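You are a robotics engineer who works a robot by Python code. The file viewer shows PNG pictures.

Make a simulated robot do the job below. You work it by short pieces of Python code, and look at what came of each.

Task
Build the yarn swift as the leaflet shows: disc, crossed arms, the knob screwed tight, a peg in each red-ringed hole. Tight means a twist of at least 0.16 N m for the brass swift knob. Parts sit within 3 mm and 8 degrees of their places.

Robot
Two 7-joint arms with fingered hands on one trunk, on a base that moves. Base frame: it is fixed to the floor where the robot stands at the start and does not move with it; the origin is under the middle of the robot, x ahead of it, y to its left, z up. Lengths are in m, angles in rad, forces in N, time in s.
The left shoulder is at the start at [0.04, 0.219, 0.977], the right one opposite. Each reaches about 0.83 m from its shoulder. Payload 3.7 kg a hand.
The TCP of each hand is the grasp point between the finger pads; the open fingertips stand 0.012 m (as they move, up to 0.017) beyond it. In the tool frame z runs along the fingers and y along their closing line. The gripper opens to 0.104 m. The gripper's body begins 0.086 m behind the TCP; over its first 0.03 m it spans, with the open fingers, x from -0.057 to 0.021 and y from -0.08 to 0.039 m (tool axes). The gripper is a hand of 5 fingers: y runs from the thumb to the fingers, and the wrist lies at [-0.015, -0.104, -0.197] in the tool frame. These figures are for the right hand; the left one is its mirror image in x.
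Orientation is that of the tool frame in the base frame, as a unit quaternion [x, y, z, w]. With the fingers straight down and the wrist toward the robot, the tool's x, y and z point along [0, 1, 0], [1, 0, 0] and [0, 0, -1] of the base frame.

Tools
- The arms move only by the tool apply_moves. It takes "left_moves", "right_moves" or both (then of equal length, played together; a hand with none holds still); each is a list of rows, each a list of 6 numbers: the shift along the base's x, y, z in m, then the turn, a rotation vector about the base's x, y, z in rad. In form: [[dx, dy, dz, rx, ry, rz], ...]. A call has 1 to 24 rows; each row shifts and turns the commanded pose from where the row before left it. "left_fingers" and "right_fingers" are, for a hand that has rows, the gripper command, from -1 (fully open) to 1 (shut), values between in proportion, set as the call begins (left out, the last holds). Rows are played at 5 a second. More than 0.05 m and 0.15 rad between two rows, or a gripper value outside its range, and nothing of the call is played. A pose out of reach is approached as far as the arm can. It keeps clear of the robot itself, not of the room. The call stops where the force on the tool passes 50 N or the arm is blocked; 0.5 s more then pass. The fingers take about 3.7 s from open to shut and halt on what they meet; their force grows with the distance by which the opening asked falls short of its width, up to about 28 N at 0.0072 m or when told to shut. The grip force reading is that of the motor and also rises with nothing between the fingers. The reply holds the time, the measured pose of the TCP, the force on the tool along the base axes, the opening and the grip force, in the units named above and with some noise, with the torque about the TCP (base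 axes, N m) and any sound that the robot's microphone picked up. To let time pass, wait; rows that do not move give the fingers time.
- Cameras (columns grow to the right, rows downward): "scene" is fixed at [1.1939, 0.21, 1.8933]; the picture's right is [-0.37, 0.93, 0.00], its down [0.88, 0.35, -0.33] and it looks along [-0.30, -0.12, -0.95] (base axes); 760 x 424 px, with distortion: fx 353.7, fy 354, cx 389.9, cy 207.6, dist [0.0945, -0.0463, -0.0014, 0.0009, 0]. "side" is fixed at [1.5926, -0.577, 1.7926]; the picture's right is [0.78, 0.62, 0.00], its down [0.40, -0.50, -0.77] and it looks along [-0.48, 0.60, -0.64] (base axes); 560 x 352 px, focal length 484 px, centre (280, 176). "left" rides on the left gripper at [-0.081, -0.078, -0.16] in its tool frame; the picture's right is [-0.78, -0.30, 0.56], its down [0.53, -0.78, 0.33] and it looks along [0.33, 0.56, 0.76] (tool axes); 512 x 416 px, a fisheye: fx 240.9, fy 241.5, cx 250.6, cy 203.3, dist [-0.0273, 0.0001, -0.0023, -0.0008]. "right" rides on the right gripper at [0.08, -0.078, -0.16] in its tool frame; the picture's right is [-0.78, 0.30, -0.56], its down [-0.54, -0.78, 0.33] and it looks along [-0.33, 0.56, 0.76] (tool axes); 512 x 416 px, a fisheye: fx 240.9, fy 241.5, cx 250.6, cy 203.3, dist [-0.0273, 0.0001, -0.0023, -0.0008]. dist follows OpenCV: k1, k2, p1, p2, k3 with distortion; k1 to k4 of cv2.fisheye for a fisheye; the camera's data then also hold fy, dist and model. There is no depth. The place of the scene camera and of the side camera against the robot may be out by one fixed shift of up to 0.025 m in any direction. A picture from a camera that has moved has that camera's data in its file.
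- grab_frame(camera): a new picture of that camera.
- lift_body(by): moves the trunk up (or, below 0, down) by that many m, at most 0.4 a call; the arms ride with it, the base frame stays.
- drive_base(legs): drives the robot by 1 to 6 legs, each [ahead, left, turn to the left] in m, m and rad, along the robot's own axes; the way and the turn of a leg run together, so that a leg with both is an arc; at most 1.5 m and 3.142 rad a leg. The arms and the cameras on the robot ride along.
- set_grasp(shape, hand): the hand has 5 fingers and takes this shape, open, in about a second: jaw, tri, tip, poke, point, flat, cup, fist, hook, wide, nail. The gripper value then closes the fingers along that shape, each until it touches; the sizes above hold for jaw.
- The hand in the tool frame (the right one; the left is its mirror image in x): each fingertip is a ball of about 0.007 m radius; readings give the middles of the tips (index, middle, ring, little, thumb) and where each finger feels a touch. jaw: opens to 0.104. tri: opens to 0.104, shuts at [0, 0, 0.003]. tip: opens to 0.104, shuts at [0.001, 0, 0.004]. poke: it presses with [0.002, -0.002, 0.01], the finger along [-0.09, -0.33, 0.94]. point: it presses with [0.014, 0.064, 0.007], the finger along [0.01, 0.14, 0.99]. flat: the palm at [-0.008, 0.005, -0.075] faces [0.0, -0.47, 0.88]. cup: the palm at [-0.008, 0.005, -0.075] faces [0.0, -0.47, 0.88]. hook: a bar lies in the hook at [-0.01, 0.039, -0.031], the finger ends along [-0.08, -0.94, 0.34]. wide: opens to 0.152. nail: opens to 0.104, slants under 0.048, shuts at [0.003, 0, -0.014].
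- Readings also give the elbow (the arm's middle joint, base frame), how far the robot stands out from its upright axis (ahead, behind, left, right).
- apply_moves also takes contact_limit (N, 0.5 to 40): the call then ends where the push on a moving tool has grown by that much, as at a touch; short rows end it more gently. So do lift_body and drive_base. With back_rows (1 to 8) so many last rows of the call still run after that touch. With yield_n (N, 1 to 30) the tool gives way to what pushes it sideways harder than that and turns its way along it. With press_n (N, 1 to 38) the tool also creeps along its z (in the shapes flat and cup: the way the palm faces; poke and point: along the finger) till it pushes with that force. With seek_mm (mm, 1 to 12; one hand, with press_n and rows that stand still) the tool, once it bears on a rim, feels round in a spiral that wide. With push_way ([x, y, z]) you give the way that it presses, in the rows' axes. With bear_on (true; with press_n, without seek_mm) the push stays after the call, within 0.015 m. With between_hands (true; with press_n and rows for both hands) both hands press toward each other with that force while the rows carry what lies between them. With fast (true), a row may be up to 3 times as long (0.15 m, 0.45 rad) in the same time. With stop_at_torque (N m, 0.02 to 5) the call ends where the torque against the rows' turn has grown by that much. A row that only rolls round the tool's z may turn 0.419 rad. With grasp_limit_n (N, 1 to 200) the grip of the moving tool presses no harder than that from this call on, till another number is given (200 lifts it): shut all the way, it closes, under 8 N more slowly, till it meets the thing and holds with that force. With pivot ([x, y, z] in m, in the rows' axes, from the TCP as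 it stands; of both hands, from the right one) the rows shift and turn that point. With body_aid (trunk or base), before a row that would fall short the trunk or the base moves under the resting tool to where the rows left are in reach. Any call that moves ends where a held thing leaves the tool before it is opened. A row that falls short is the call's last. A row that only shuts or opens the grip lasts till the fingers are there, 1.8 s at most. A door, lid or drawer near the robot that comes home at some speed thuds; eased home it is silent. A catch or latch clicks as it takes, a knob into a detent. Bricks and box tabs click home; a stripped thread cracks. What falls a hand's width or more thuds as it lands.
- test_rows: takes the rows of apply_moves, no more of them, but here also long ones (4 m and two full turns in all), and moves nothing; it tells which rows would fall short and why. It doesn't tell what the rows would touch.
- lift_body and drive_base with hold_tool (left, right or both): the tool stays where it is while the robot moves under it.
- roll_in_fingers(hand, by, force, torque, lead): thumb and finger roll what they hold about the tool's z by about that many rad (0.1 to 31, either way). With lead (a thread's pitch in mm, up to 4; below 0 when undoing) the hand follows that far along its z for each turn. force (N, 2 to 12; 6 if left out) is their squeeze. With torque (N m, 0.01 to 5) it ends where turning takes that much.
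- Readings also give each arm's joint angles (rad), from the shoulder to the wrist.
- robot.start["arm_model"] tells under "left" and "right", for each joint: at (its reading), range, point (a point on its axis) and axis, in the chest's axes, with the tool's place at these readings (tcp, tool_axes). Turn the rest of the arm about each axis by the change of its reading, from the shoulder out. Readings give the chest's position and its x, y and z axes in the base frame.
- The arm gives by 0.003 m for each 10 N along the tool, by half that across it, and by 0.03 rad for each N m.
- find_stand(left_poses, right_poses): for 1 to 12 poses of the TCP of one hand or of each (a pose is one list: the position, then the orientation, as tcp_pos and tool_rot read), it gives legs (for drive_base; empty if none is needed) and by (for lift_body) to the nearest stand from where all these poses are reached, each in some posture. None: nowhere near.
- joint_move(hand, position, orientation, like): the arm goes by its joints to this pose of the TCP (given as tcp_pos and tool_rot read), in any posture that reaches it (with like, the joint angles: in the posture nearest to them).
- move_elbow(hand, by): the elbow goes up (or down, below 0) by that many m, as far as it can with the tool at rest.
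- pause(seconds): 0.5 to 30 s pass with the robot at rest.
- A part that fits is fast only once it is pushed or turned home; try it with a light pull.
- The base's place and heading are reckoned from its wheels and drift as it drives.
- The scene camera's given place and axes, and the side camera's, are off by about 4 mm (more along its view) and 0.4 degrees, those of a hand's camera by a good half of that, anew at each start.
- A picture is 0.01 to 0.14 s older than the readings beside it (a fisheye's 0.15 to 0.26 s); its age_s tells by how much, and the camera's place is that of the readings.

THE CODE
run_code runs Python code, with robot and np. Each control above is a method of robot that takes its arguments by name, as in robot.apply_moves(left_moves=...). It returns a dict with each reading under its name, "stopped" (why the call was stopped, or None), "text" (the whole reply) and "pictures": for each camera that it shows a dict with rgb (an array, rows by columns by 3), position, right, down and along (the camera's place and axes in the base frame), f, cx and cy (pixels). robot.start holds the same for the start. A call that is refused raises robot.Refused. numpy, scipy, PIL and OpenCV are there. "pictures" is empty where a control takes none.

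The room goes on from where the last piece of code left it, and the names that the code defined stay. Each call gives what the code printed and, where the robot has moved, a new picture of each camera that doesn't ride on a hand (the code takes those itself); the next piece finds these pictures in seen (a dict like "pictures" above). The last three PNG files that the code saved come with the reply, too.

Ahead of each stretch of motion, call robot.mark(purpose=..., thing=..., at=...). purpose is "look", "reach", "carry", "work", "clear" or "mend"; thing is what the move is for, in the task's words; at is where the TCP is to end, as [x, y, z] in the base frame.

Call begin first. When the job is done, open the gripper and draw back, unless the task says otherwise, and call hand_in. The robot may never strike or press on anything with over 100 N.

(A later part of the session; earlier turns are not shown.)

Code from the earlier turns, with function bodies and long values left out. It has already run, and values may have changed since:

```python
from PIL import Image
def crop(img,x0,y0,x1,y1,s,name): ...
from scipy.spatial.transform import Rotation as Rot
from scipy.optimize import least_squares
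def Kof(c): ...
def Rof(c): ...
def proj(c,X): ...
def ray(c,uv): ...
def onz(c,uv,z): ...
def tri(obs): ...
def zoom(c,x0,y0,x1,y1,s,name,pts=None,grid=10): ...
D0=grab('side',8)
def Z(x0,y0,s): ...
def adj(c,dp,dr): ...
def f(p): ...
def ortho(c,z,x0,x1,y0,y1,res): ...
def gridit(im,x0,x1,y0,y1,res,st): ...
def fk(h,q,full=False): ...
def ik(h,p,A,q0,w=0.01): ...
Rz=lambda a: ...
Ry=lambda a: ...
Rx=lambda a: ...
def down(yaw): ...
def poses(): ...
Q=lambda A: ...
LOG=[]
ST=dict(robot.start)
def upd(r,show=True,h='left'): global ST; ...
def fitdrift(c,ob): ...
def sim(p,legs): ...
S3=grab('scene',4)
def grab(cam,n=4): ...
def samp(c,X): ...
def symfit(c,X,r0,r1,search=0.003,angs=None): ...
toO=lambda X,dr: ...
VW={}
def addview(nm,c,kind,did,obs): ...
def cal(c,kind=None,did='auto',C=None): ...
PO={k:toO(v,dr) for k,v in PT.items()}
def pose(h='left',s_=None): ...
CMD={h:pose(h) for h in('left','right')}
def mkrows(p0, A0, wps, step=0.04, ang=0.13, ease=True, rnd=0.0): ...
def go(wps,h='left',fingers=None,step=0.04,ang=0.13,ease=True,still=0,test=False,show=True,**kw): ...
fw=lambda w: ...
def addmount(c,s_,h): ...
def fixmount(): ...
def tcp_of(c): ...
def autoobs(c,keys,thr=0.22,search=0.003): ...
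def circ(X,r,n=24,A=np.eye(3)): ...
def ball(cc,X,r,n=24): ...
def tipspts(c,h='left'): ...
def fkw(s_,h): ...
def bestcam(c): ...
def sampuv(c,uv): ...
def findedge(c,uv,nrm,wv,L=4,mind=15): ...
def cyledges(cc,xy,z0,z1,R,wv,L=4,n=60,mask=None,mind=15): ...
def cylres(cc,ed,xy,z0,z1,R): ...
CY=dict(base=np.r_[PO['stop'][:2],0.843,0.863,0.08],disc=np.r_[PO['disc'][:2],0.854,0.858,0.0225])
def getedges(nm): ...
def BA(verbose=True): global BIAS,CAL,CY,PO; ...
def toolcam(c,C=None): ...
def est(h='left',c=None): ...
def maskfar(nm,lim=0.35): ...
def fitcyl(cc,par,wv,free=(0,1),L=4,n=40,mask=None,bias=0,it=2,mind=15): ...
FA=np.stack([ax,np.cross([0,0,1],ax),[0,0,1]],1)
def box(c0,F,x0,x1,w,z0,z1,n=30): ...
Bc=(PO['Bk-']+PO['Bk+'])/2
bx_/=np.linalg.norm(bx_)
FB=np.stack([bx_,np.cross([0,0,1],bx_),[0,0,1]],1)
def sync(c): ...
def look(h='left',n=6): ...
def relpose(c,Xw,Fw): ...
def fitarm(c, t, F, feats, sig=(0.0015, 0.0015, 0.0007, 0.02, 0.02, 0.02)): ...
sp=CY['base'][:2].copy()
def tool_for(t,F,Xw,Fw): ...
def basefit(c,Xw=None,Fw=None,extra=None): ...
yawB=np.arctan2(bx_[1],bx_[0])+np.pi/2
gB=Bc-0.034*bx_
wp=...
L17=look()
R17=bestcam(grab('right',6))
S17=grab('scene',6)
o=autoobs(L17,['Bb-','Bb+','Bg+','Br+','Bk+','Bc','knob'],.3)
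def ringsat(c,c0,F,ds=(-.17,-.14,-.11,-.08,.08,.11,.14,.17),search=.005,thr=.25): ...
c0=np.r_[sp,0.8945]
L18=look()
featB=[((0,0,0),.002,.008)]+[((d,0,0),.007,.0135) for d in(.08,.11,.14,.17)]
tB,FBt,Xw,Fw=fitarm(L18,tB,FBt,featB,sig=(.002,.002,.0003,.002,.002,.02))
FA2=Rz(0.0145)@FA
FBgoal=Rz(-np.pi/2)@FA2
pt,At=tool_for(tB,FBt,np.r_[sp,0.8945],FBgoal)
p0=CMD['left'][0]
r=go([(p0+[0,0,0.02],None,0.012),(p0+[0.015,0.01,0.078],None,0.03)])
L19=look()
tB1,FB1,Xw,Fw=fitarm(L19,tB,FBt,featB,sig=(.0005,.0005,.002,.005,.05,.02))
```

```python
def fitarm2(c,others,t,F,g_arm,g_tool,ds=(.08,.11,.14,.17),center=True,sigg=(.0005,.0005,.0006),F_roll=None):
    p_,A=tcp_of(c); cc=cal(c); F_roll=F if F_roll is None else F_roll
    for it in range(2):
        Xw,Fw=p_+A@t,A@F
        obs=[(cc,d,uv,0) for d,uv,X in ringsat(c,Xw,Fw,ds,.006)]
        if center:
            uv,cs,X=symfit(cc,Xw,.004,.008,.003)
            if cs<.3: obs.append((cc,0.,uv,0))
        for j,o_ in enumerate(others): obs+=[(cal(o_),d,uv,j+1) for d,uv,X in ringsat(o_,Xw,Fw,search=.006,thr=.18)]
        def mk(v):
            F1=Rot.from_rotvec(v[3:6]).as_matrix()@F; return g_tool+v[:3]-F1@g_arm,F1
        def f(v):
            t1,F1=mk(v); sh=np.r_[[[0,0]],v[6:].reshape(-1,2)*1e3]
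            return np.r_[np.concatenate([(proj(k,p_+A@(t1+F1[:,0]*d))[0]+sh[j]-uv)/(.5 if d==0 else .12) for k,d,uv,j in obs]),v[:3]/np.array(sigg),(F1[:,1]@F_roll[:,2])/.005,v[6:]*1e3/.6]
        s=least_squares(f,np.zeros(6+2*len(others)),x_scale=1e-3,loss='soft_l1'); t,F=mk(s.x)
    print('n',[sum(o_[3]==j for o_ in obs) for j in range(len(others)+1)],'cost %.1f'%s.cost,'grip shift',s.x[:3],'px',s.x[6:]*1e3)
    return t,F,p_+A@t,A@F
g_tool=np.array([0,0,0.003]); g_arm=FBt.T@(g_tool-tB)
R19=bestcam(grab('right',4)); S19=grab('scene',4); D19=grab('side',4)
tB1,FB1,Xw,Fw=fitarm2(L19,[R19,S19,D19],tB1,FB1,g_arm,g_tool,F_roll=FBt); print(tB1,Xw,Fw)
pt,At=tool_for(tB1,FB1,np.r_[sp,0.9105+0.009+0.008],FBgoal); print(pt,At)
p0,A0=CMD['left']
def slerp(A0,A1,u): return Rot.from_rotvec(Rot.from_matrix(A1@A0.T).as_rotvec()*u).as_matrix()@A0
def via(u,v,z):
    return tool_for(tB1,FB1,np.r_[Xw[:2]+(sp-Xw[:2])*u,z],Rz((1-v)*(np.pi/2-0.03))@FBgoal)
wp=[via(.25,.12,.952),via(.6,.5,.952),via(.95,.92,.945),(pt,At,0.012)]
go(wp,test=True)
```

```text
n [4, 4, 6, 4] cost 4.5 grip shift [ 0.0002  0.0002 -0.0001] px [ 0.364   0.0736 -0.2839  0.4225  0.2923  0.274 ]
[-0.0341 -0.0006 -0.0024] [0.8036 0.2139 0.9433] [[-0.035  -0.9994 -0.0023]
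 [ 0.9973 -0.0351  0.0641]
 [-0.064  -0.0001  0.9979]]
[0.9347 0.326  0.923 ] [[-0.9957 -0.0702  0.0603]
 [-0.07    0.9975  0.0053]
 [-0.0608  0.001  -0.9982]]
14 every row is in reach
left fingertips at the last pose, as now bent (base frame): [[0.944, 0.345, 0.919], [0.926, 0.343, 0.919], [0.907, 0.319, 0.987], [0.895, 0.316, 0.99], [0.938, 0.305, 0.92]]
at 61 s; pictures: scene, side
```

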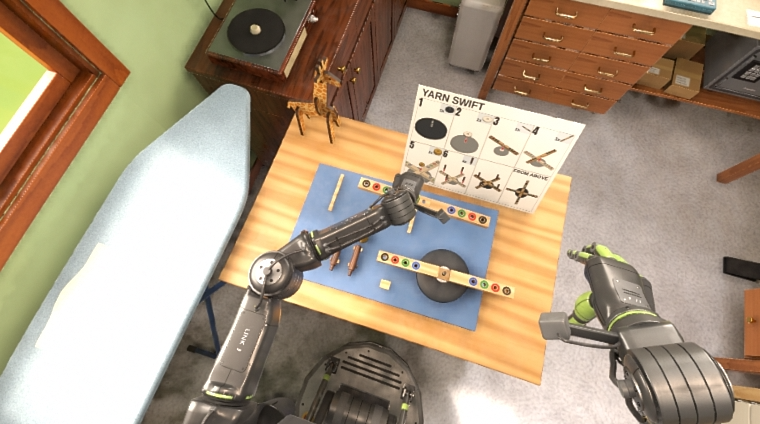

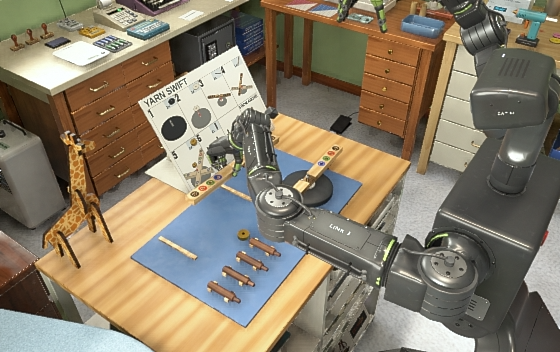

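```python
wp[-1]=(pt+[0,0,0.002],At,0.012)
r=go(wp,still=2,ang=0.12)
L20=look(); R20=bestcam(grab('right',4)); S20=grab('scene',4); D20=grab('side',4)
tB2,FB2,Xw,Fw=fitarm2(L20,[R20,S20,D20],tB1,FB1,g_arm,g_tool,F_roll=FBt); print(tB2,Xw,Fw)
c0=np.r_[sp,0.8945]
for c in (L20,R20,S20): print([(d,np.round(FA2.T@(X-c0)*1e3,1)[:2]) for d,uv,X in ringsat(c,c0,FA2)])
zoom(L20,180,40,512,416,3,'a.png',pts=proj(cal(L20),[Xw+Fw[:,0]*d for d in(0,.08,.11,.14,.17)]));
```

```text
t 64.5 stop None pos [0.936, 0.3262, 0.9229] F [-0.5, -0.6, -1.2] T [0.01, 0.07, 0.04] w 0.0223 g 24.1 {'left_mean force': [0.09, 0.33, -1.29], 'left_touch': [[-0.0081, 0.0152, 0.0041], [0.0097, 0.0151, 0.0027], None, None, [0.0, -0.0153, 0.0031]], 'right_mean force': [-0.33, 0.18, 0.18], "left joints allow a turn about the tool's z of": [0.349, -2.269]}
   err [ 1.3  0.2 -2.1] [ 0.001 -0.001 -0.   ]
n [5, 5, 6, 3] cost 6.1 grip shift [ 0.0005 -0.0004 -0.0006] px [ 0.6096  0.2458  0.0339  0.3233  0.3446 -0.2935]
[-0.0339 -0.0005 -0.0024] [0.97   0.3272 0.9278] [[ 0.9965 -0.0826  0.0107]
 [ 0.0826  0.9966  0.0005]
 [-0.0107  0.0004  0.9999]]
[(-0.14, array([-140. ,    0.6])), (-0.11, array([-109.8,    0.5])), (-0.08, array([-79.7,   0.5])), (0.08, array([80.1,  0.7])), (0.11, array([110. ,   0.6])), (0.14, array([139.9,   0.6])), (0.17, array([169.6,   0.6]))]
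[(-0.11, array([-108.3,    1.4])), (-0.08, array([-78.4,   1.6])), (0.08, array([81.3,  1.1])), (0.11, array([111.3,   1.1])), (0.14, array([141.5,   0.9])), (0.17, array([171.8,   1.2]))]
[(-0.14, array([-140. ,   -0.4])), (0.08, array([80. , -0.5])), (0.11, array([110.2,  -0.4])), (0.14, array([140.4,  -0.4])), (0.17, array([170.3,  -0.3]))]
at 65 s; pictures: scene, side, a.png
```

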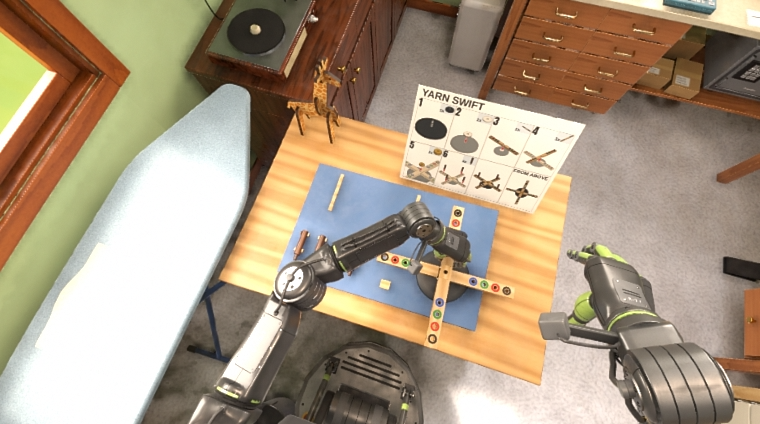

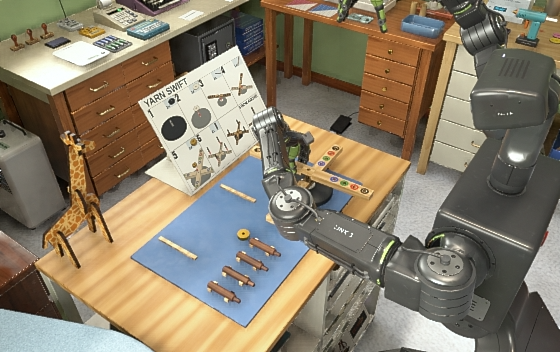

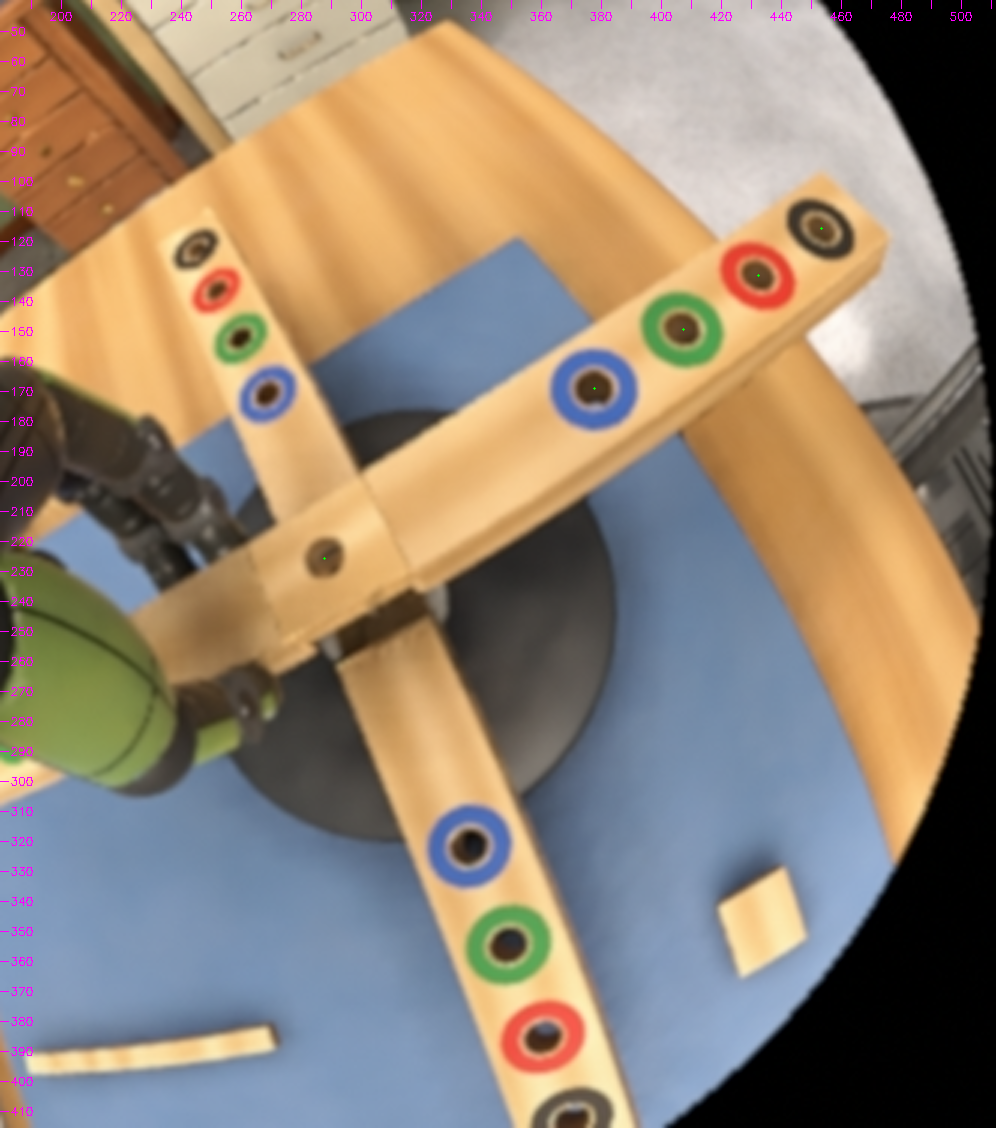

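```python
def crossfit(c,c0,F):
    R_=ringsat(c,c0,F); d=np.array([r_[0] for r_ in R_]); X=np.array([r_[2] for r_ in R_]); cc=cal(c); uv=np.array([r_[1] for r_ in R_])
    s=least_squares(lambda v:np.r_[(proj(cc,c0+v[:3]+np.outer(d,Rz(v[3])@F[:,0]))-uv).ravel()/.15,v[2]/.001],np.zeros(4),x_scale=1e-3,loss='soft_l1')
    return c0+s.x[:3],Rz(s.x[3])@F,len(d)
ca,Fa,n=crossfit(L20,c0,FA2); print(ca,Fa[:,0],n)
pt,At=tool_for(tB2,FB2,np.r_[ca[:2],0.9265],Rz(-np.pi/2)@Fa)
r=go([(pt,At,0.003),(pt+[0,0,-0.017],None,0.004)],ease=False,still=2,contact_limit=4)
def checkB(t,F):
    L=look(); o_=[bestcam(grab('right',4)),grab('scene',4),grab('side',4)]
    t,F,Xw,Fw=fitarm2(L,o_,t,F,g_arm,g_tool,F_roll=FBt); ca,Fa,n=crossfit(L,c0,FA2); print('B',Xw,Fw[:,0],'A',ca,Fa[:,0],n,'diff',Xw-ca)
    zoom(L,240,180,350,280,9,'a.png',pts=proj(cal(L),np.r_[circ(Xw,.0045),circ(ca+[0,0,.016],.003)]))
    return L,t,F,Xw,Fw,ca,Fa
L21,tB3,FB3,Xw,Fw,ca,Fa=checkB(tB2,FB2)
```

```text
[0.968  0.3279 0.8943] [-0.0654  0.9979  0.0002] 7
t 66.3 stop None pos [0.9357, 0.327, 0.9048] F [-0.8, 0.2, -0.1] T [0.01, 0.04, 0.01] w 0.0223 g 24.0 {'left_mean force': [-0.08, 0.09, -1.0], 'left_touch': [[-0.0079, 0.0149, 0.0042], [0.009, 0.0153, 0.0041], None, None, [0.0001, -0.0145, 0.0029]], 'right_mean force': [0.16, -0.29, -0.1], "left joints allow a turn about the tool's z of": [0.175, -2.269]}
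   err [1.3 0.4 0.2] [0.002 0.001 0.   ]
n [5, 5, 6, 3] cost 6.5 grip shift [ 0.0005 -0.0003 -0.0001] px [ 1.0067  0.1127  0.1769  0.2541  0.3125 -0.2527]
B [0.9687 0.328  0.9093] [ 0.9979  0.0655 -0.0007] A [0.9686 0.3275 0.895 ] [-0.0645  0.9979  0.0002] 7 diff [0.     0.0005 0.0143]
at 66 s; pictures: scene, side, a.png
```

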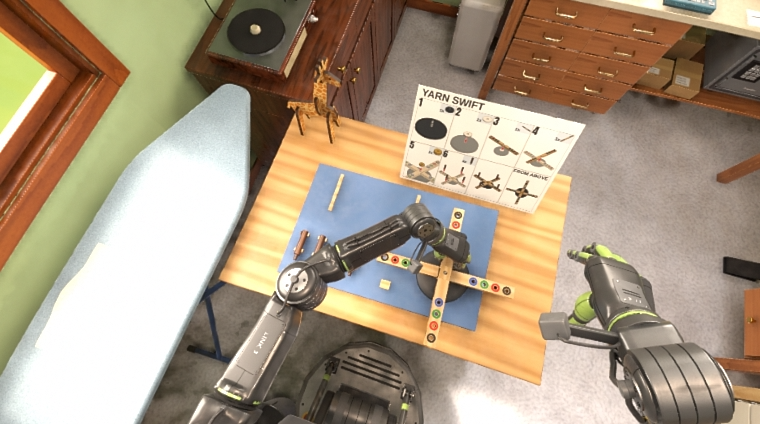

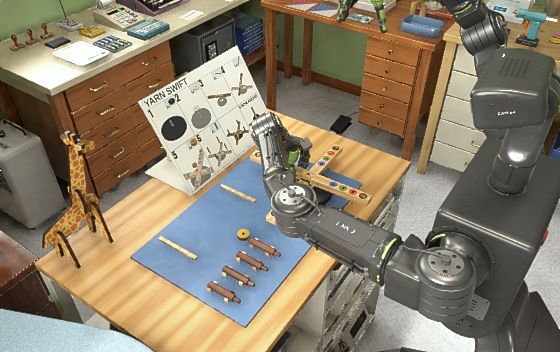

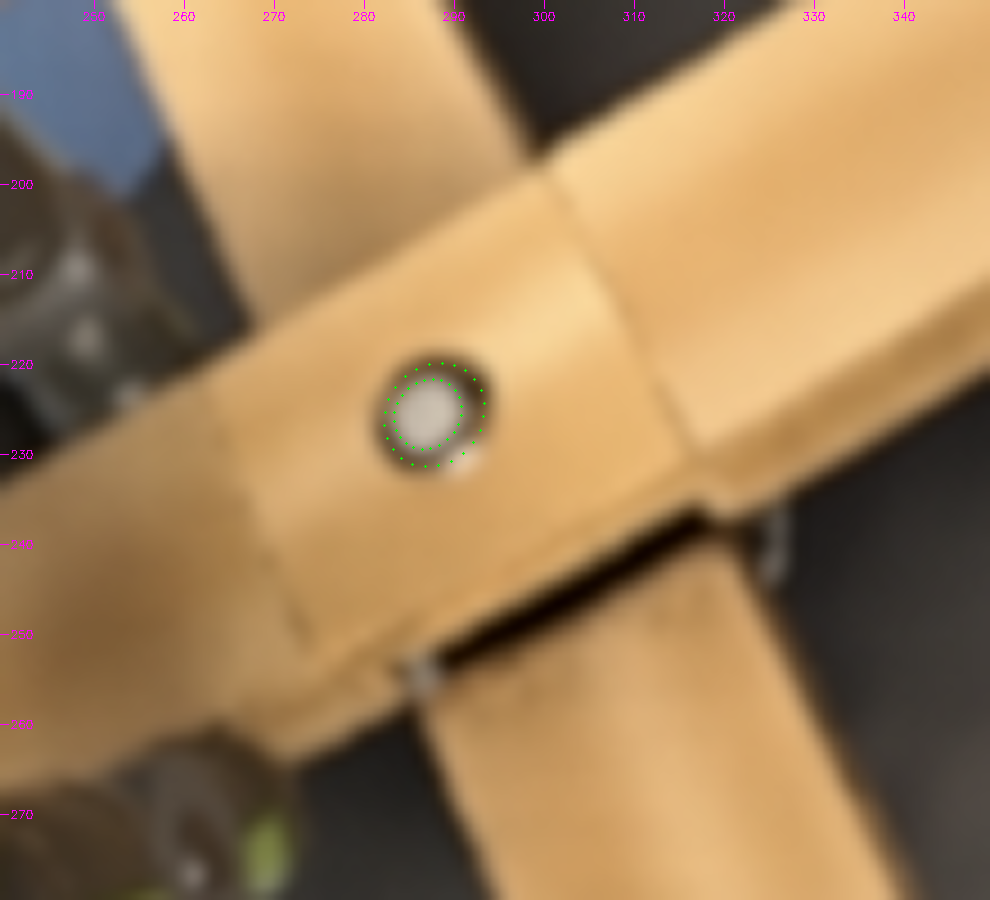

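```python
p0=CMD['left'][0]+[0,-0.0004,0]
r=go([(p0+[0,0,-0.001],None,0.003),(p0+[0,0,-0.0148],None,0.003)],ease=False,still=2,contact_limit=4)
L22,tB4,FB4,Xw,Fw,ca,Fa=checkB(tB3,FB3)
```

```text
t 68.0 stop stopped in row 6 (left hand): the force on the tool changed by as much as was asked; the commanded pose now lies on the row's line, as far along as the tool got pos [0.9337, 0.3264, 0.8941] F [1.6, 0.5, -2.1] T [0.05, 0.03, -0.01] w 0.0227 g 24.1 {'left_touch': [[-0.0077, 0.015, 0.0039], [0.0083, 0.0152, 0.0029], None, None, [0.0002, -0.015, 0.0028]], "left joints allow a turn about the tool's z of": [0.175, -2.269], 'stopped in row 6 (left hand)': "the force on the tool changed by as much as was asked; the commanded pose now lies on the row's line, as far along as the tool got"}
n [4, 5, 6, 3] cost 5.6 grip shift [ 0.0005 -0.0002 -0.0002] px [ 0.4154  0.2628 -0.1455  0.5015  0.542  -0.3533]
B [0.9667 0.3282 0.8989] [ 0.9979  0.0636 -0.0106] A [0.9667 0.3281 0.8949] [-0.0666  0.9978  0.0002] 7 diff [0.     0.0001 0.004 ]
at 68 s; pictures: scene, side, a.png
```

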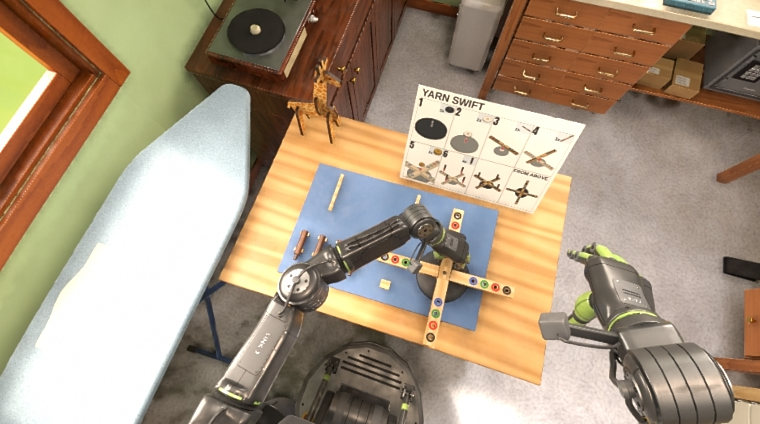

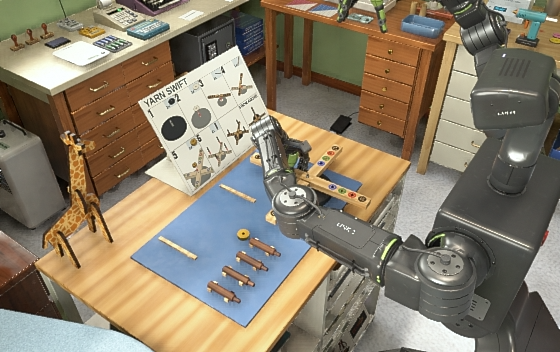

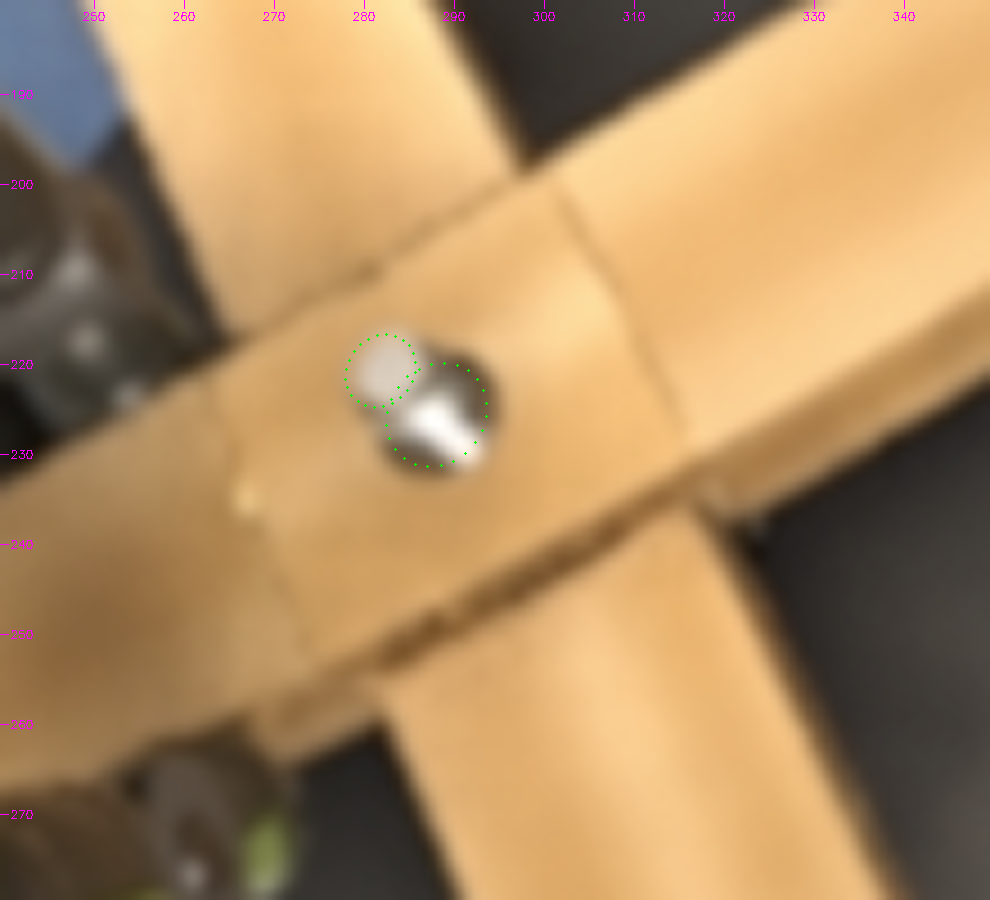

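```python
p0=CMD['left'][0]+[0.0012,0,0]
r=go([(p0+[0,0,-0.001],None,0.002),(p0+[0,0,-0.0043],None,0.002)],ease=False,still=2,contact_limit=5)
L23,tB5,FB5,Xw,Fw,ca,Fa=checkB(tB4,FB4)
```

```text
t 69.4 stop None pos [0.9345, 0.3251, 0.8915] F [-0.4, -0.1, -0.8] T [-0.03, 0.02, 0.0] w 0.0227 g 23.8 {'left_mean force': [0.06, -0.25, -1.21], 'left_touch': [[-0.0082, 0.0152, 0.0039], [0.0089, 0.0148, 0.0025], None, None, [0.0002, -0.0149, 0.0028]], 'right_mean force': [0.23, -0.04, 0.33], "left joints allow a turn about the tool's z of": [0.175, -2.269]}
   err [ 0.4 -1.7  1.1] [ 0.001 -0.    -0.001]
n [4, 5, 6, 2] cost 6.1 grip shift [ 0.0005 -0.0002 -0.0001] px [1.0198 0.2671 0.2394 0.3886 0.44   0.0634]
B [0.9675 0.3267 0.8959] [0.9979 0.0649 0.002 ] A [0.9674 0.327  0.8955] [-0.0651  0.9979  0.0002] 7 diff [ 0.0001 -0.0003  0.0003]
at 69 s; pictures: scene, side, a.png
```

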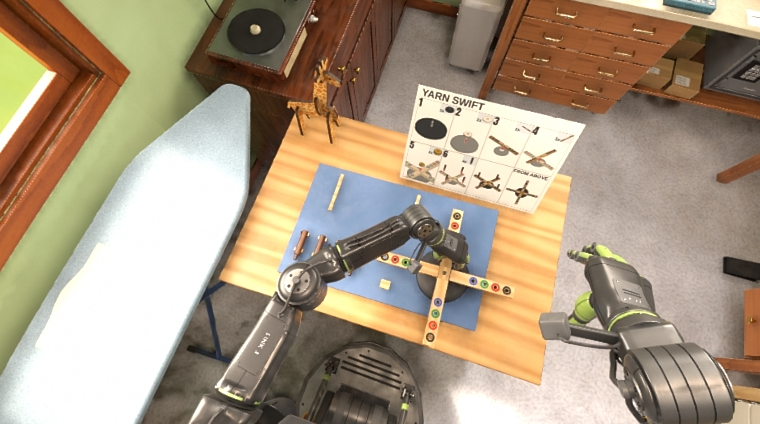

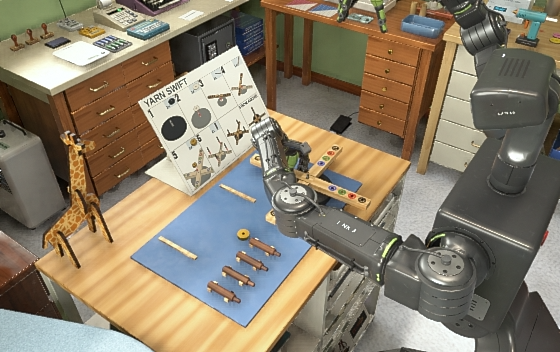

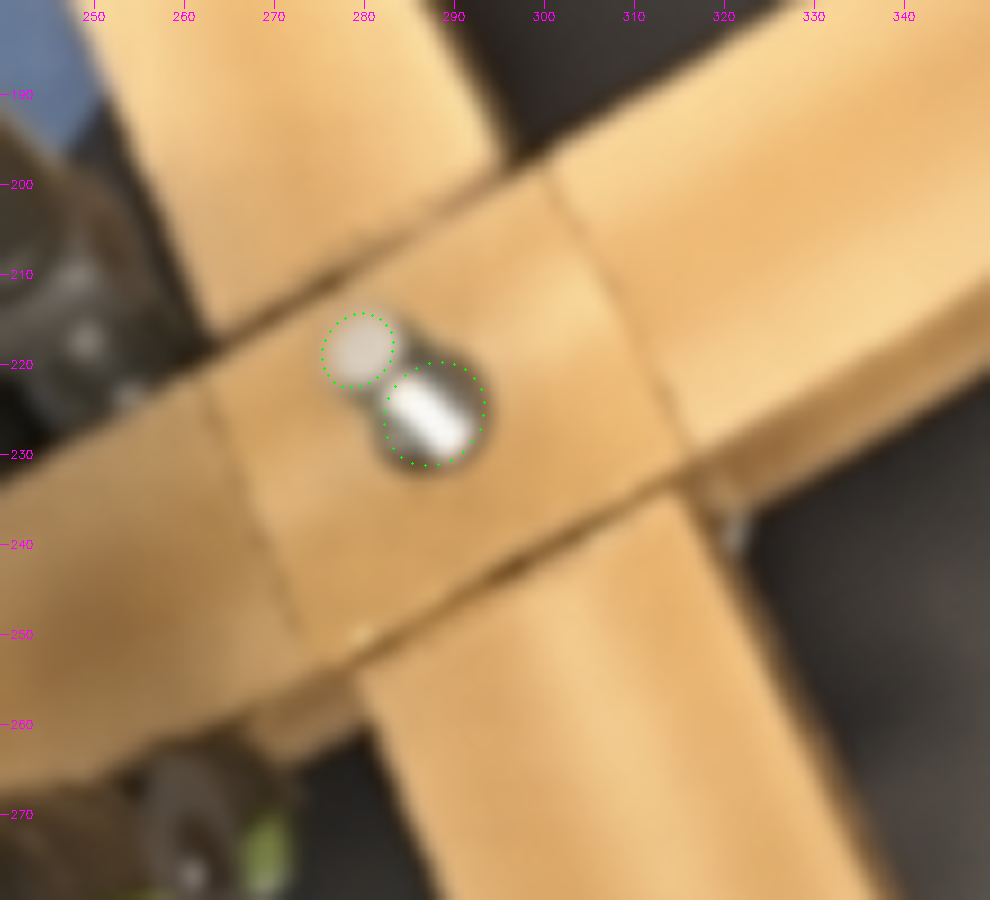

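```python
robot.mark(purpose='clear',thing='upper arm (notch down)',at=[0.935,0.30,0.94])
r=upd(robot.apply_moves(left_moves=[[0]*6]*2,left_fingers=fw(0.046)))
p0,A0=CMD['left']; kn=PO['knob'].copy()
robot.mark(purpose='reach',thing='knob',at=[kn[0],kn[1],0.862])
wp=[(p0+[-0.002,0,0.035],None,0.02),([0.935,0.27,0.94],down(1.75)),(np.r_[kn[:2]+[0,0.02],0.935],down(2.1)),(np.r_[kn[:2],0.915],down(2.1),0.025)]
r=go(wp)
r=upd(robot.set_grasp(shape='tip',hand='left')); print(r['left_fingertips'])
L24=look(); addmount(L24,ST,'left'); R24=bestcam(grab('right',6)); S24=grab('scene',6); D24=grab('side',6)
o=autoobs(L24,['knob'],.3); print(CMD['left'][0])
FB_=Rz(-np.pi/2)@FA2
for c in (R24,S24): print(crossfit(c,c0,FA2)[0],crossfit(c,c0,FB_)[0])
print(fitcyl(cal(S3),CY['base'],[-.5,0,1],n=120),fitcyl(cal(S24),CY['base'],[-.5,0,1],n=120))
zoom(L24,0,0,512,416,2,'a.png',grid=20);
def knobpts(cc): return proj(cc,np.r_[circ(kn,.016),circ(kn-[0,0,.016],.016)])
ims=[]
for c in (L24,L19,D0):
    cc=cal(c); u,v=proj(cc,kn-[0,0,.008])[0].astype(int); w=30 if c is not D0 else 10; ims.append(zoom(c,u-w,min(v-w,c['rgb'].shape[0]-2*w),u+w,min(v+w,c['rgb'].shape[0]),240//w,None,pts=knobpts(cc)))
Image.fromarray(np.hstack(ims)).save('b.png')
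```

```text
t 71.1 stop None pos [0.9346, 0.3255, 0.8916] F [-0.5, 0.1, 0.4] T [-0.01, -0.03, -0.01] w 0.0463 g 0.0 {'left_mean force': [-0.05, 0.24, -0.33], 'right_mean force': [0.08, -0.02, 0.12], "left joints allow a turn about the tool's z of": [0.175, -2.269]}
t 73.6 stop None pos [0.9429, 0.0743, 0.9143] F [-0.2, -0.7, 0.0] T [0.02, -0.02, 0.01] w 0.0463 g 0.1 {"left joints allow a turn about the tool's z of": [1.571, -3.665]}
   err [ 2.8 -1.  -0.7] [ 0.003  0.003 -0.001]
t 74.8 stop None pos [0.9429, 0.0745, 0.9144] F [-0.7, -0.1, -0.3] T [0.05, -0.03, 0.02] w 0.0978 g 0.0 {}
[[0.0001, 0.0586, 0.0013], [0.0089, -0.003, -0.045], [0.0242, -0.006, -0.0545], [0.0361, -0.0087, -0.0614], [0.0005, -0.0588, 0.0021]]

[0.9425 0.0741 0.9143]
[0.9684 0.3285 0.8943] [0.9687 0.3282 0.8946]
[0.9681 0.3279 0.895 ] [0.9684 0.3276 0.8954]
Traceback (most recent call last):
  File "code44", line 13, in <module>
    print(fitcyl(cal(S3),CY['base'],[-.5,0,1],n=120),fitcyl(cal(S24),CY['base'],[-.5,0,1],n=120))
                 ~~~^^^^
  File "code16", line 12, in cal
    C=C or CAL; kind=kind or c['cam']; v=C[kind]
                             ~^^^^^^^
KeyError: 'cam'
at 75 s; pictures: scene, side
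```

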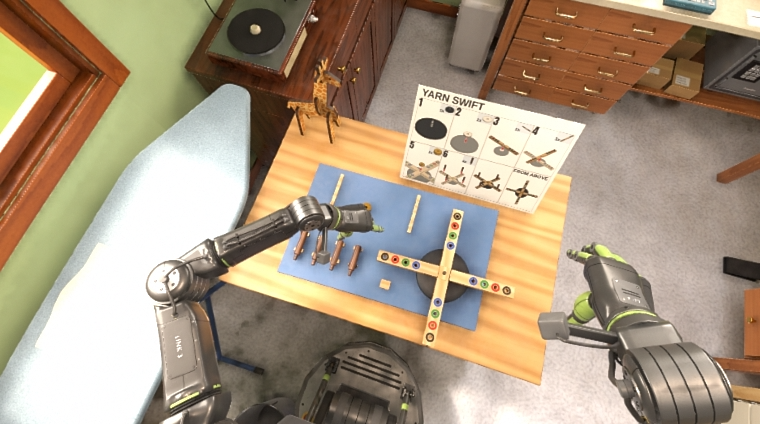

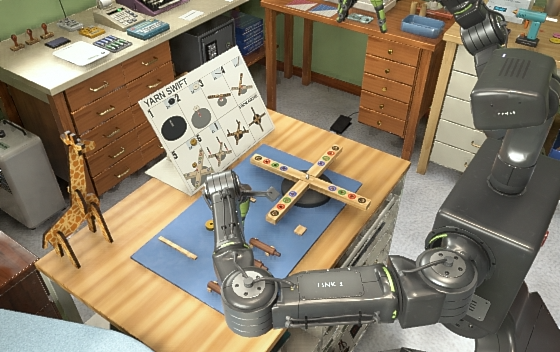

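```python
for l in LOG[-3:]: print({k:v for k,v in l.items() if k not in robot.start},'\n')
zoom(L24,0,0,512,416,2,'a.png',grid=20,pts=proj(cal(L24),circ(kn,.016))); zoom(S24,270,155,470,305,6,'b.png',pts=proj(cal(S24),circ(kn,.016))); zoom(D24,150,150,350,300,6,'c.png',pts=proj(cal(D24),circ(kn,.016)));
```

```text
{'left_mean force': [-0.05, 0.24, -0.33], 'right_mean force': [0.08, -0.02, 0.12], "left joints allow a turn about the tool's z of": [0.175, -2.269]} 

{"left joints allow a turn about the tool's z of": [1.571, -3.665]} 

{}
at 75 s; pictures: a.png, b.png, c.png
```

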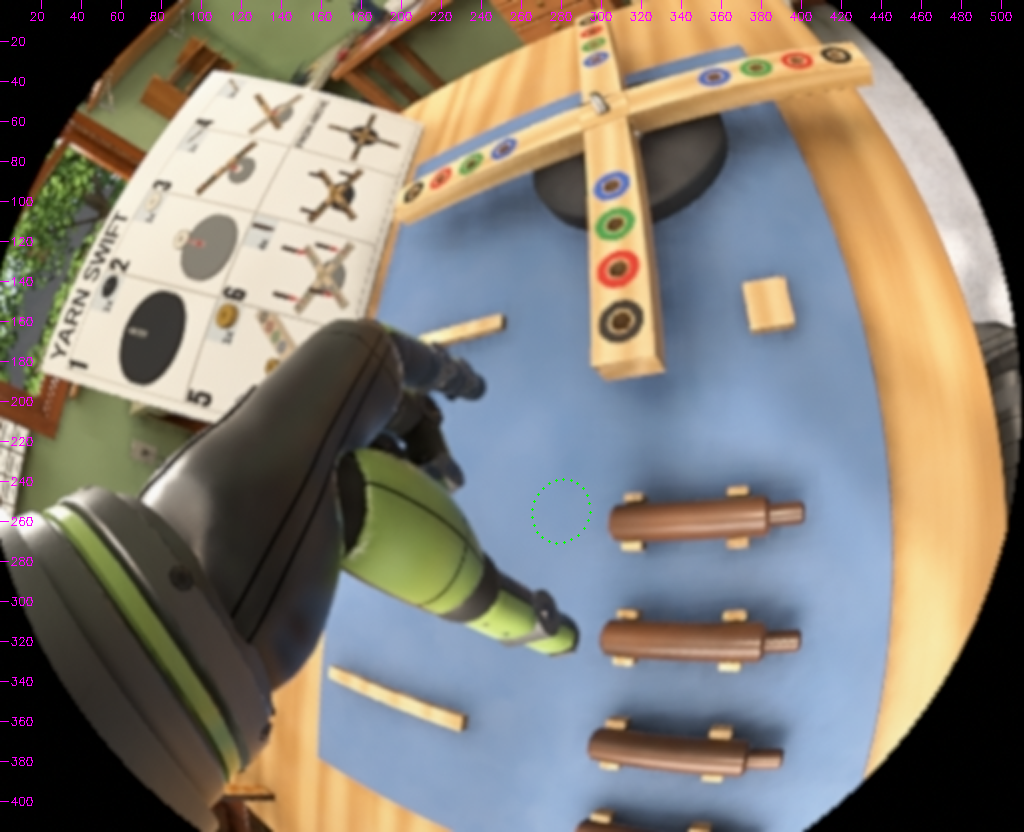

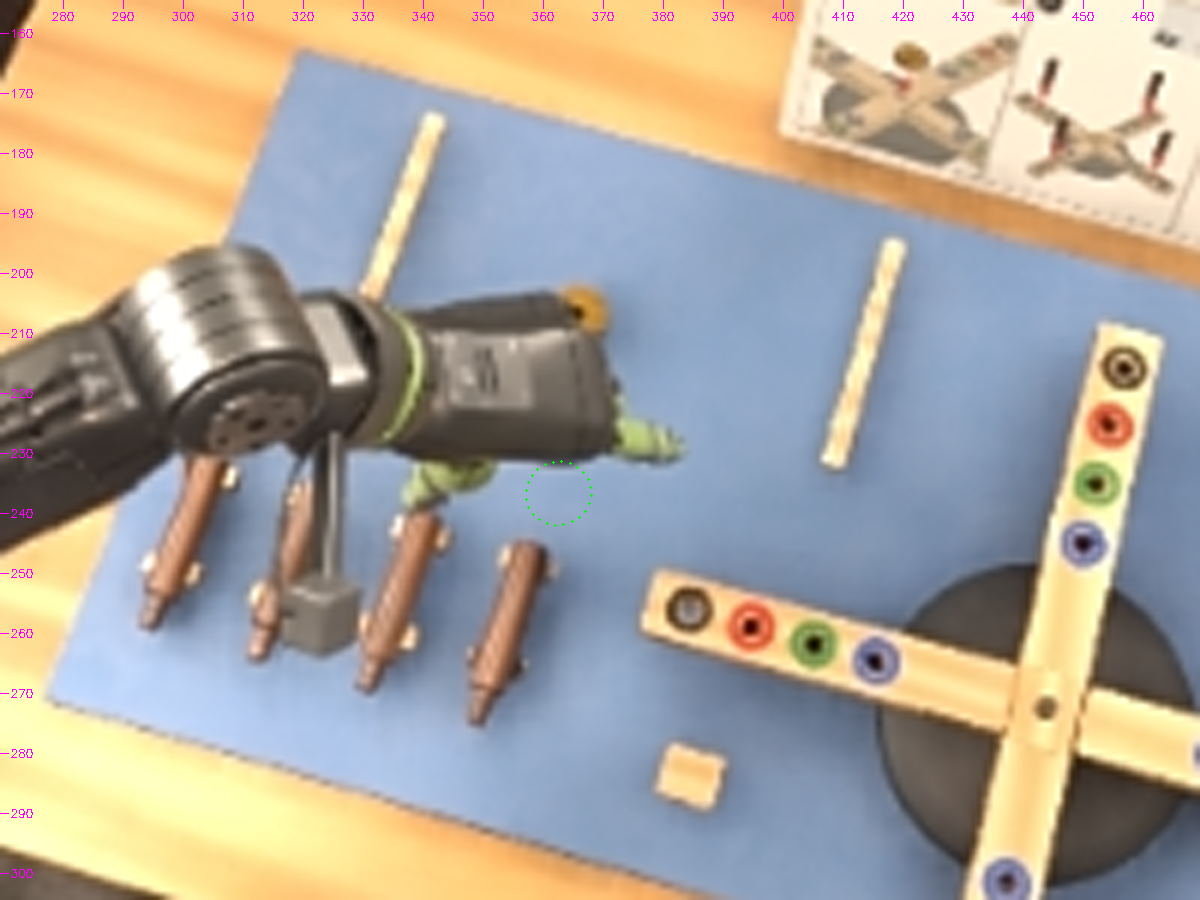

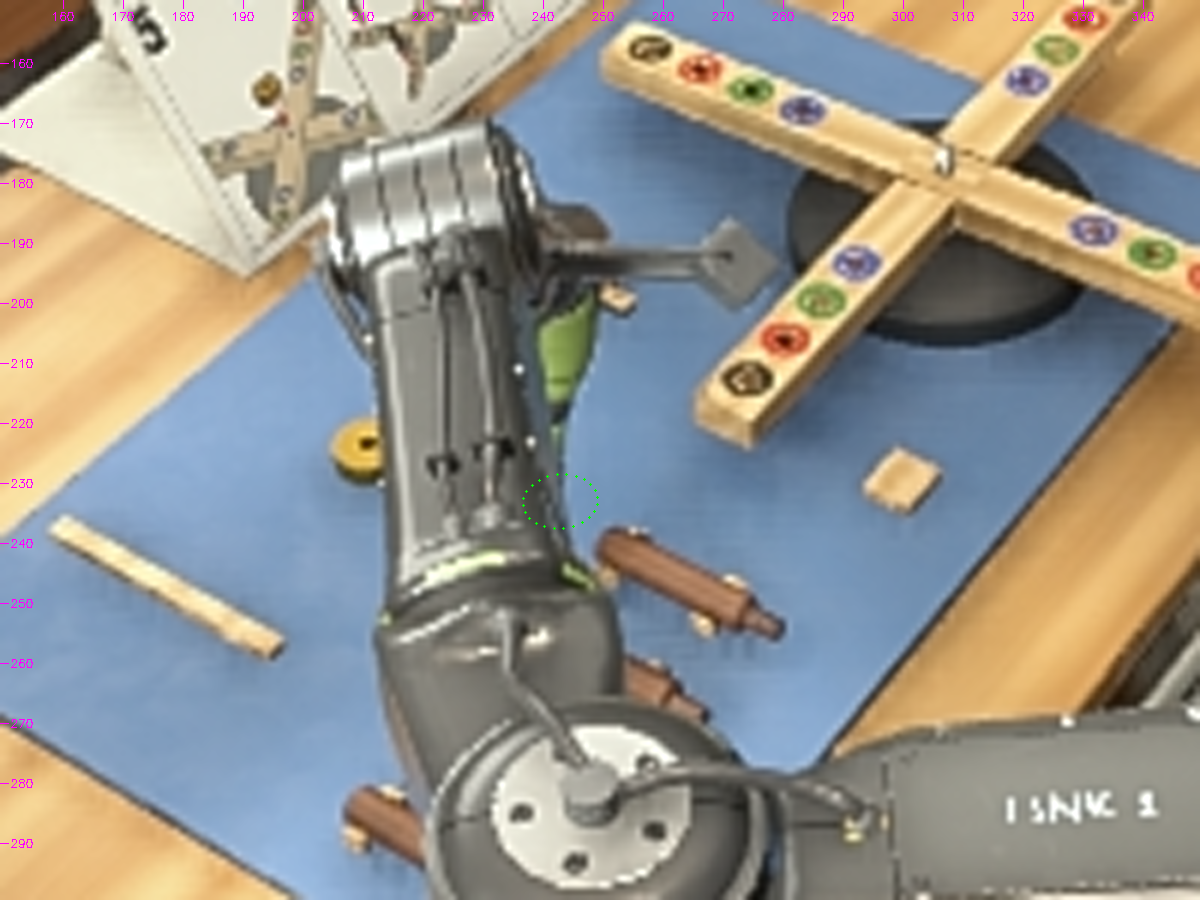

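```python
X,e=tri([(cal(S24),Z(270,155,6)(577,313)),(cal(D24),Z(150,150,6)(367,443))]); print(X,e)
kn=onz(cal(S24),Z(270,155,6)(577,313),0.8641); print(kn)
robot.mark(purpose='reach',thing='knob',at=[kn[0],kn[1],0.861])
r=go([(np.r_[kn[:2]+[0.015,0.003],0.908],down(2.35)),(np.r_[kn[:2],0.888],down(2.4),0.02)],fingers=fw(0.05),still=2); print(r['left_fingertips'],r['left_joint angles'])
L25=look(); addmount(L25,ST,'left'); cc=cal(L25); S25=grab('scene',4); D25=grab('side',4); R25=bestcam(grab('right',4))
uv,cs,kn2=symfit(cc,kn,.002,.009,.004); print(uv,cs,kn2,CMD['left'][0])
zoom(L25,215,190,325,310,9,'a.png',pts=proj(cc,np.r_[circ(kn2,.016),circ(kn2-[0,0,.015],.016),circ(kn2,.0035)]));
```

```text
[0.8495 0.0514 0.8639] [np.float64(3.9550595514418715e-05), np.float64(3.955059551450356e-05)]
[0.8496 0.0514 0.8641]
t 76.6 stop None pos [0.8483, 0.0519, 0.8886] F [0.0, -0.1, 0.6] T [0.03, -0.02, 0.05] w 0.0481 g 0.0 {'left_mean force': [-0.09, -0.25, -0.46], 'right_mean force': [0.26, -0.03, -0.22], "left joints allow a turn about the tool's z of": [0.698, -2.269]}
   err [-1.3  0.5  0.6] [-0.001 -0.003  0.002]
[[0.0001, 0.0324, 0.0043], [0.0085, -0.004, -0.0472], [0.025, -0.0068, -0.0557], [0.0361, -0.0087, -0.0614], [-0.0001, -0.0327, 0.0038]] [1.496, 0.578, -1.564, 1.134, 1.682, -0.883, -0.257]
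[270.4136 253.7726] 0.04514866694808006 [0.8499 0.0503 0.8641] [0.8473 0.0512 0.8886]
at 77 s; pictures: scene, side, a.png
```

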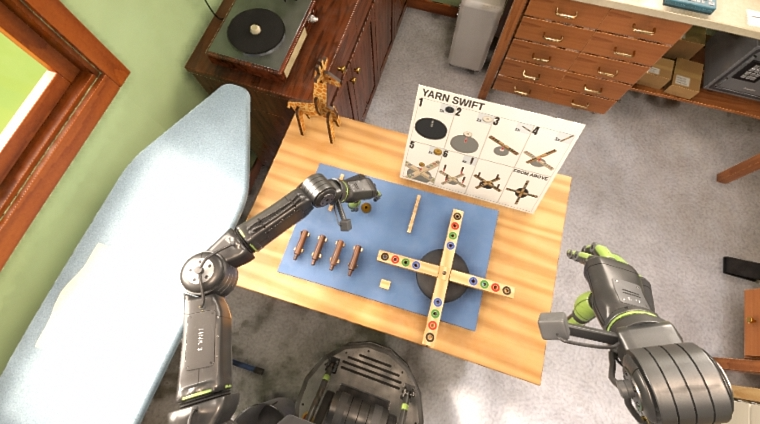

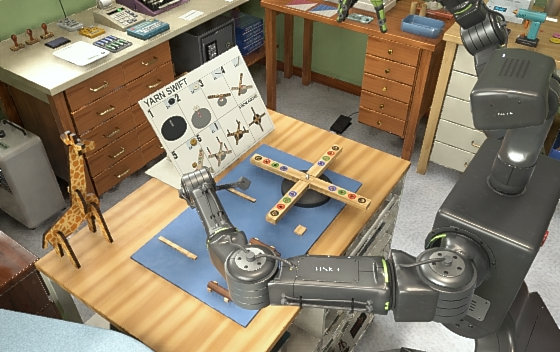

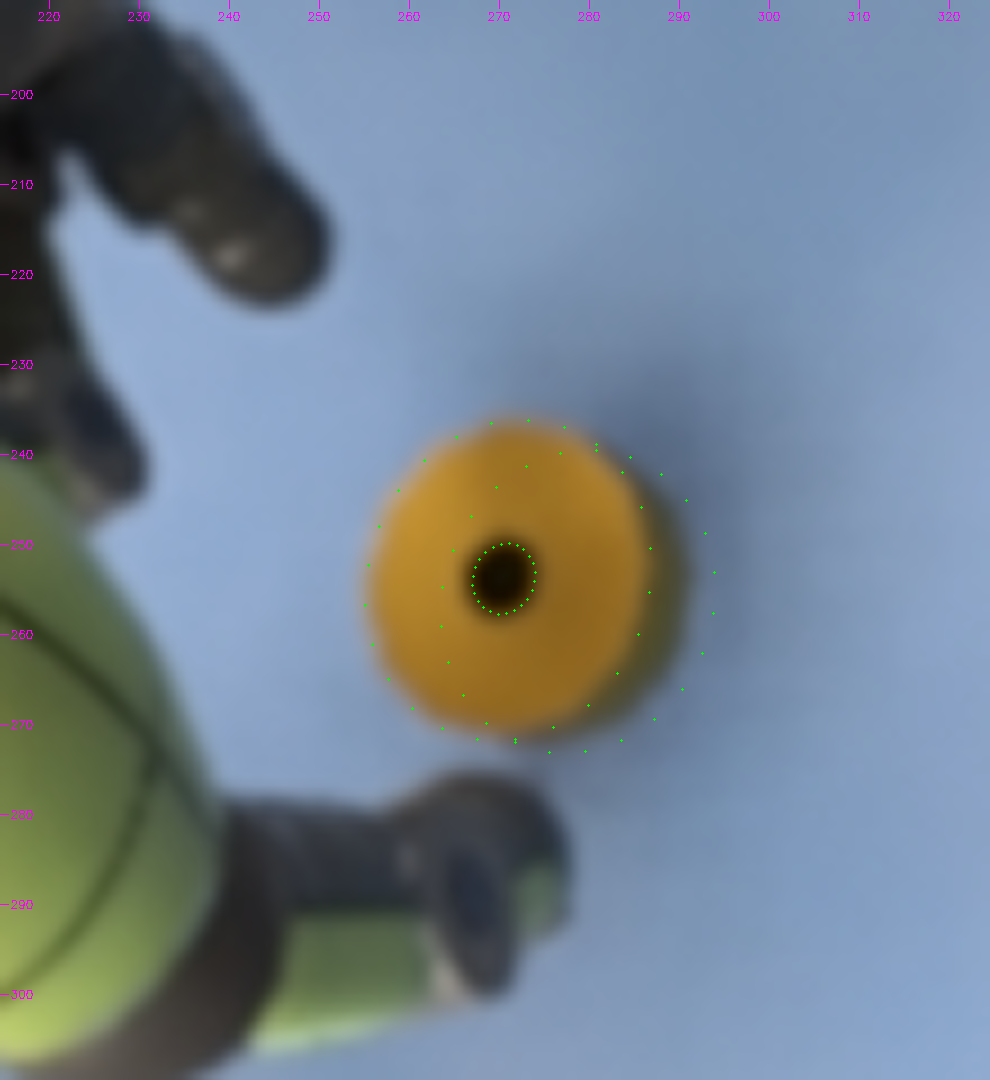

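```python
r=go([(np.r_[kn2[:2],0.8635],down(2.4))],step=0.010,fingers=fw(0.044),still=1)
L26=look(); cc=cal(L26); uv,cs,kn3=symfit(cc,kn2,.002,.009,.004); p_,A=CMD['left']; print(cs,kn3,p_,A.T@(kn3-p_))
d=kn3-[0,0,0.0005]-p_
if cs<.2 and np.linalg.norm(d)<0.004:
    if np.linalg.norm(d)<0.0008: d*=0
    r=upd(robot.apply_moves(left_moves=[list(map(float,np.r_[d,0,0,0])),[0]*6,[0]*6],left_fingers=1.0,grasp_limit_n=10)); print(r['left_fingertips'])
L27=look(); cc=cal(L27); uv,cs,kn4=symfit(cc,kn3,.002,.009,.004); p_,A=CMD['left']; tK=A.T@(kn4-p_); print(uv,cs,kn4,p_,tK)
zoom(L27,205,190,315,310,9,'a.png',pts=proj(cc,np.r_[circ(kn4,.016),circ(kn4-[0,0,.01],.016),circ(kn4,.0035)]));
```

```text
t 78.1 stop None pos [0.8517, 0.0511, 0.8623] F [0.6, 0.6, -0.1] T [0.01, 0.02, -0.02] w 0.0441 g 0.1 {"left joints allow a turn about the tool's z of": [0.698, -2.269]}
   err [ 1.8  0.8 -1.2] [-0.001  0.002 -0.004]
0.06270100921392441 [0.8511 0.0508 0.8641] [0.8513 0.0513 0.8628] [ 0.0005 -0.0002 -0.0013]
t 80.0 stop None pos [0.8509, 0.0507, 0.8636] F [0.2, 0.8, -0.3] T [0.01, 0.0, 0.0] w 0.0275 g 10.3 {'left_mean force': [-0.22, 0.04, -0.13], 'left_touch': [[0.0005, 0.0153, 0.0042], None, None, None, [-0.0009, -0.0155, 0.0034]], 'right_mean force': [-0.36, -0.2, 0.22], "left joints allow a turn about the tool's z of": [0.698, -2.269]}
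[[-0.0004, 0.0199, 0.0039], [0.0082, -0.0041, -0.0555], [0.0244, -0.0071, -0.063], [0.0354, -0.0078, -0.0685], [0.0002, -0.0214, 0.0033]]
[252.8287 247.3145] 0.09089852124452591 [0.851  0.0498 0.8641] [0.851  0.0503 0.8635] [ 0.0003 -0.0003 -0.0006]
at 80 s; pictures: scene, side, a.png
```

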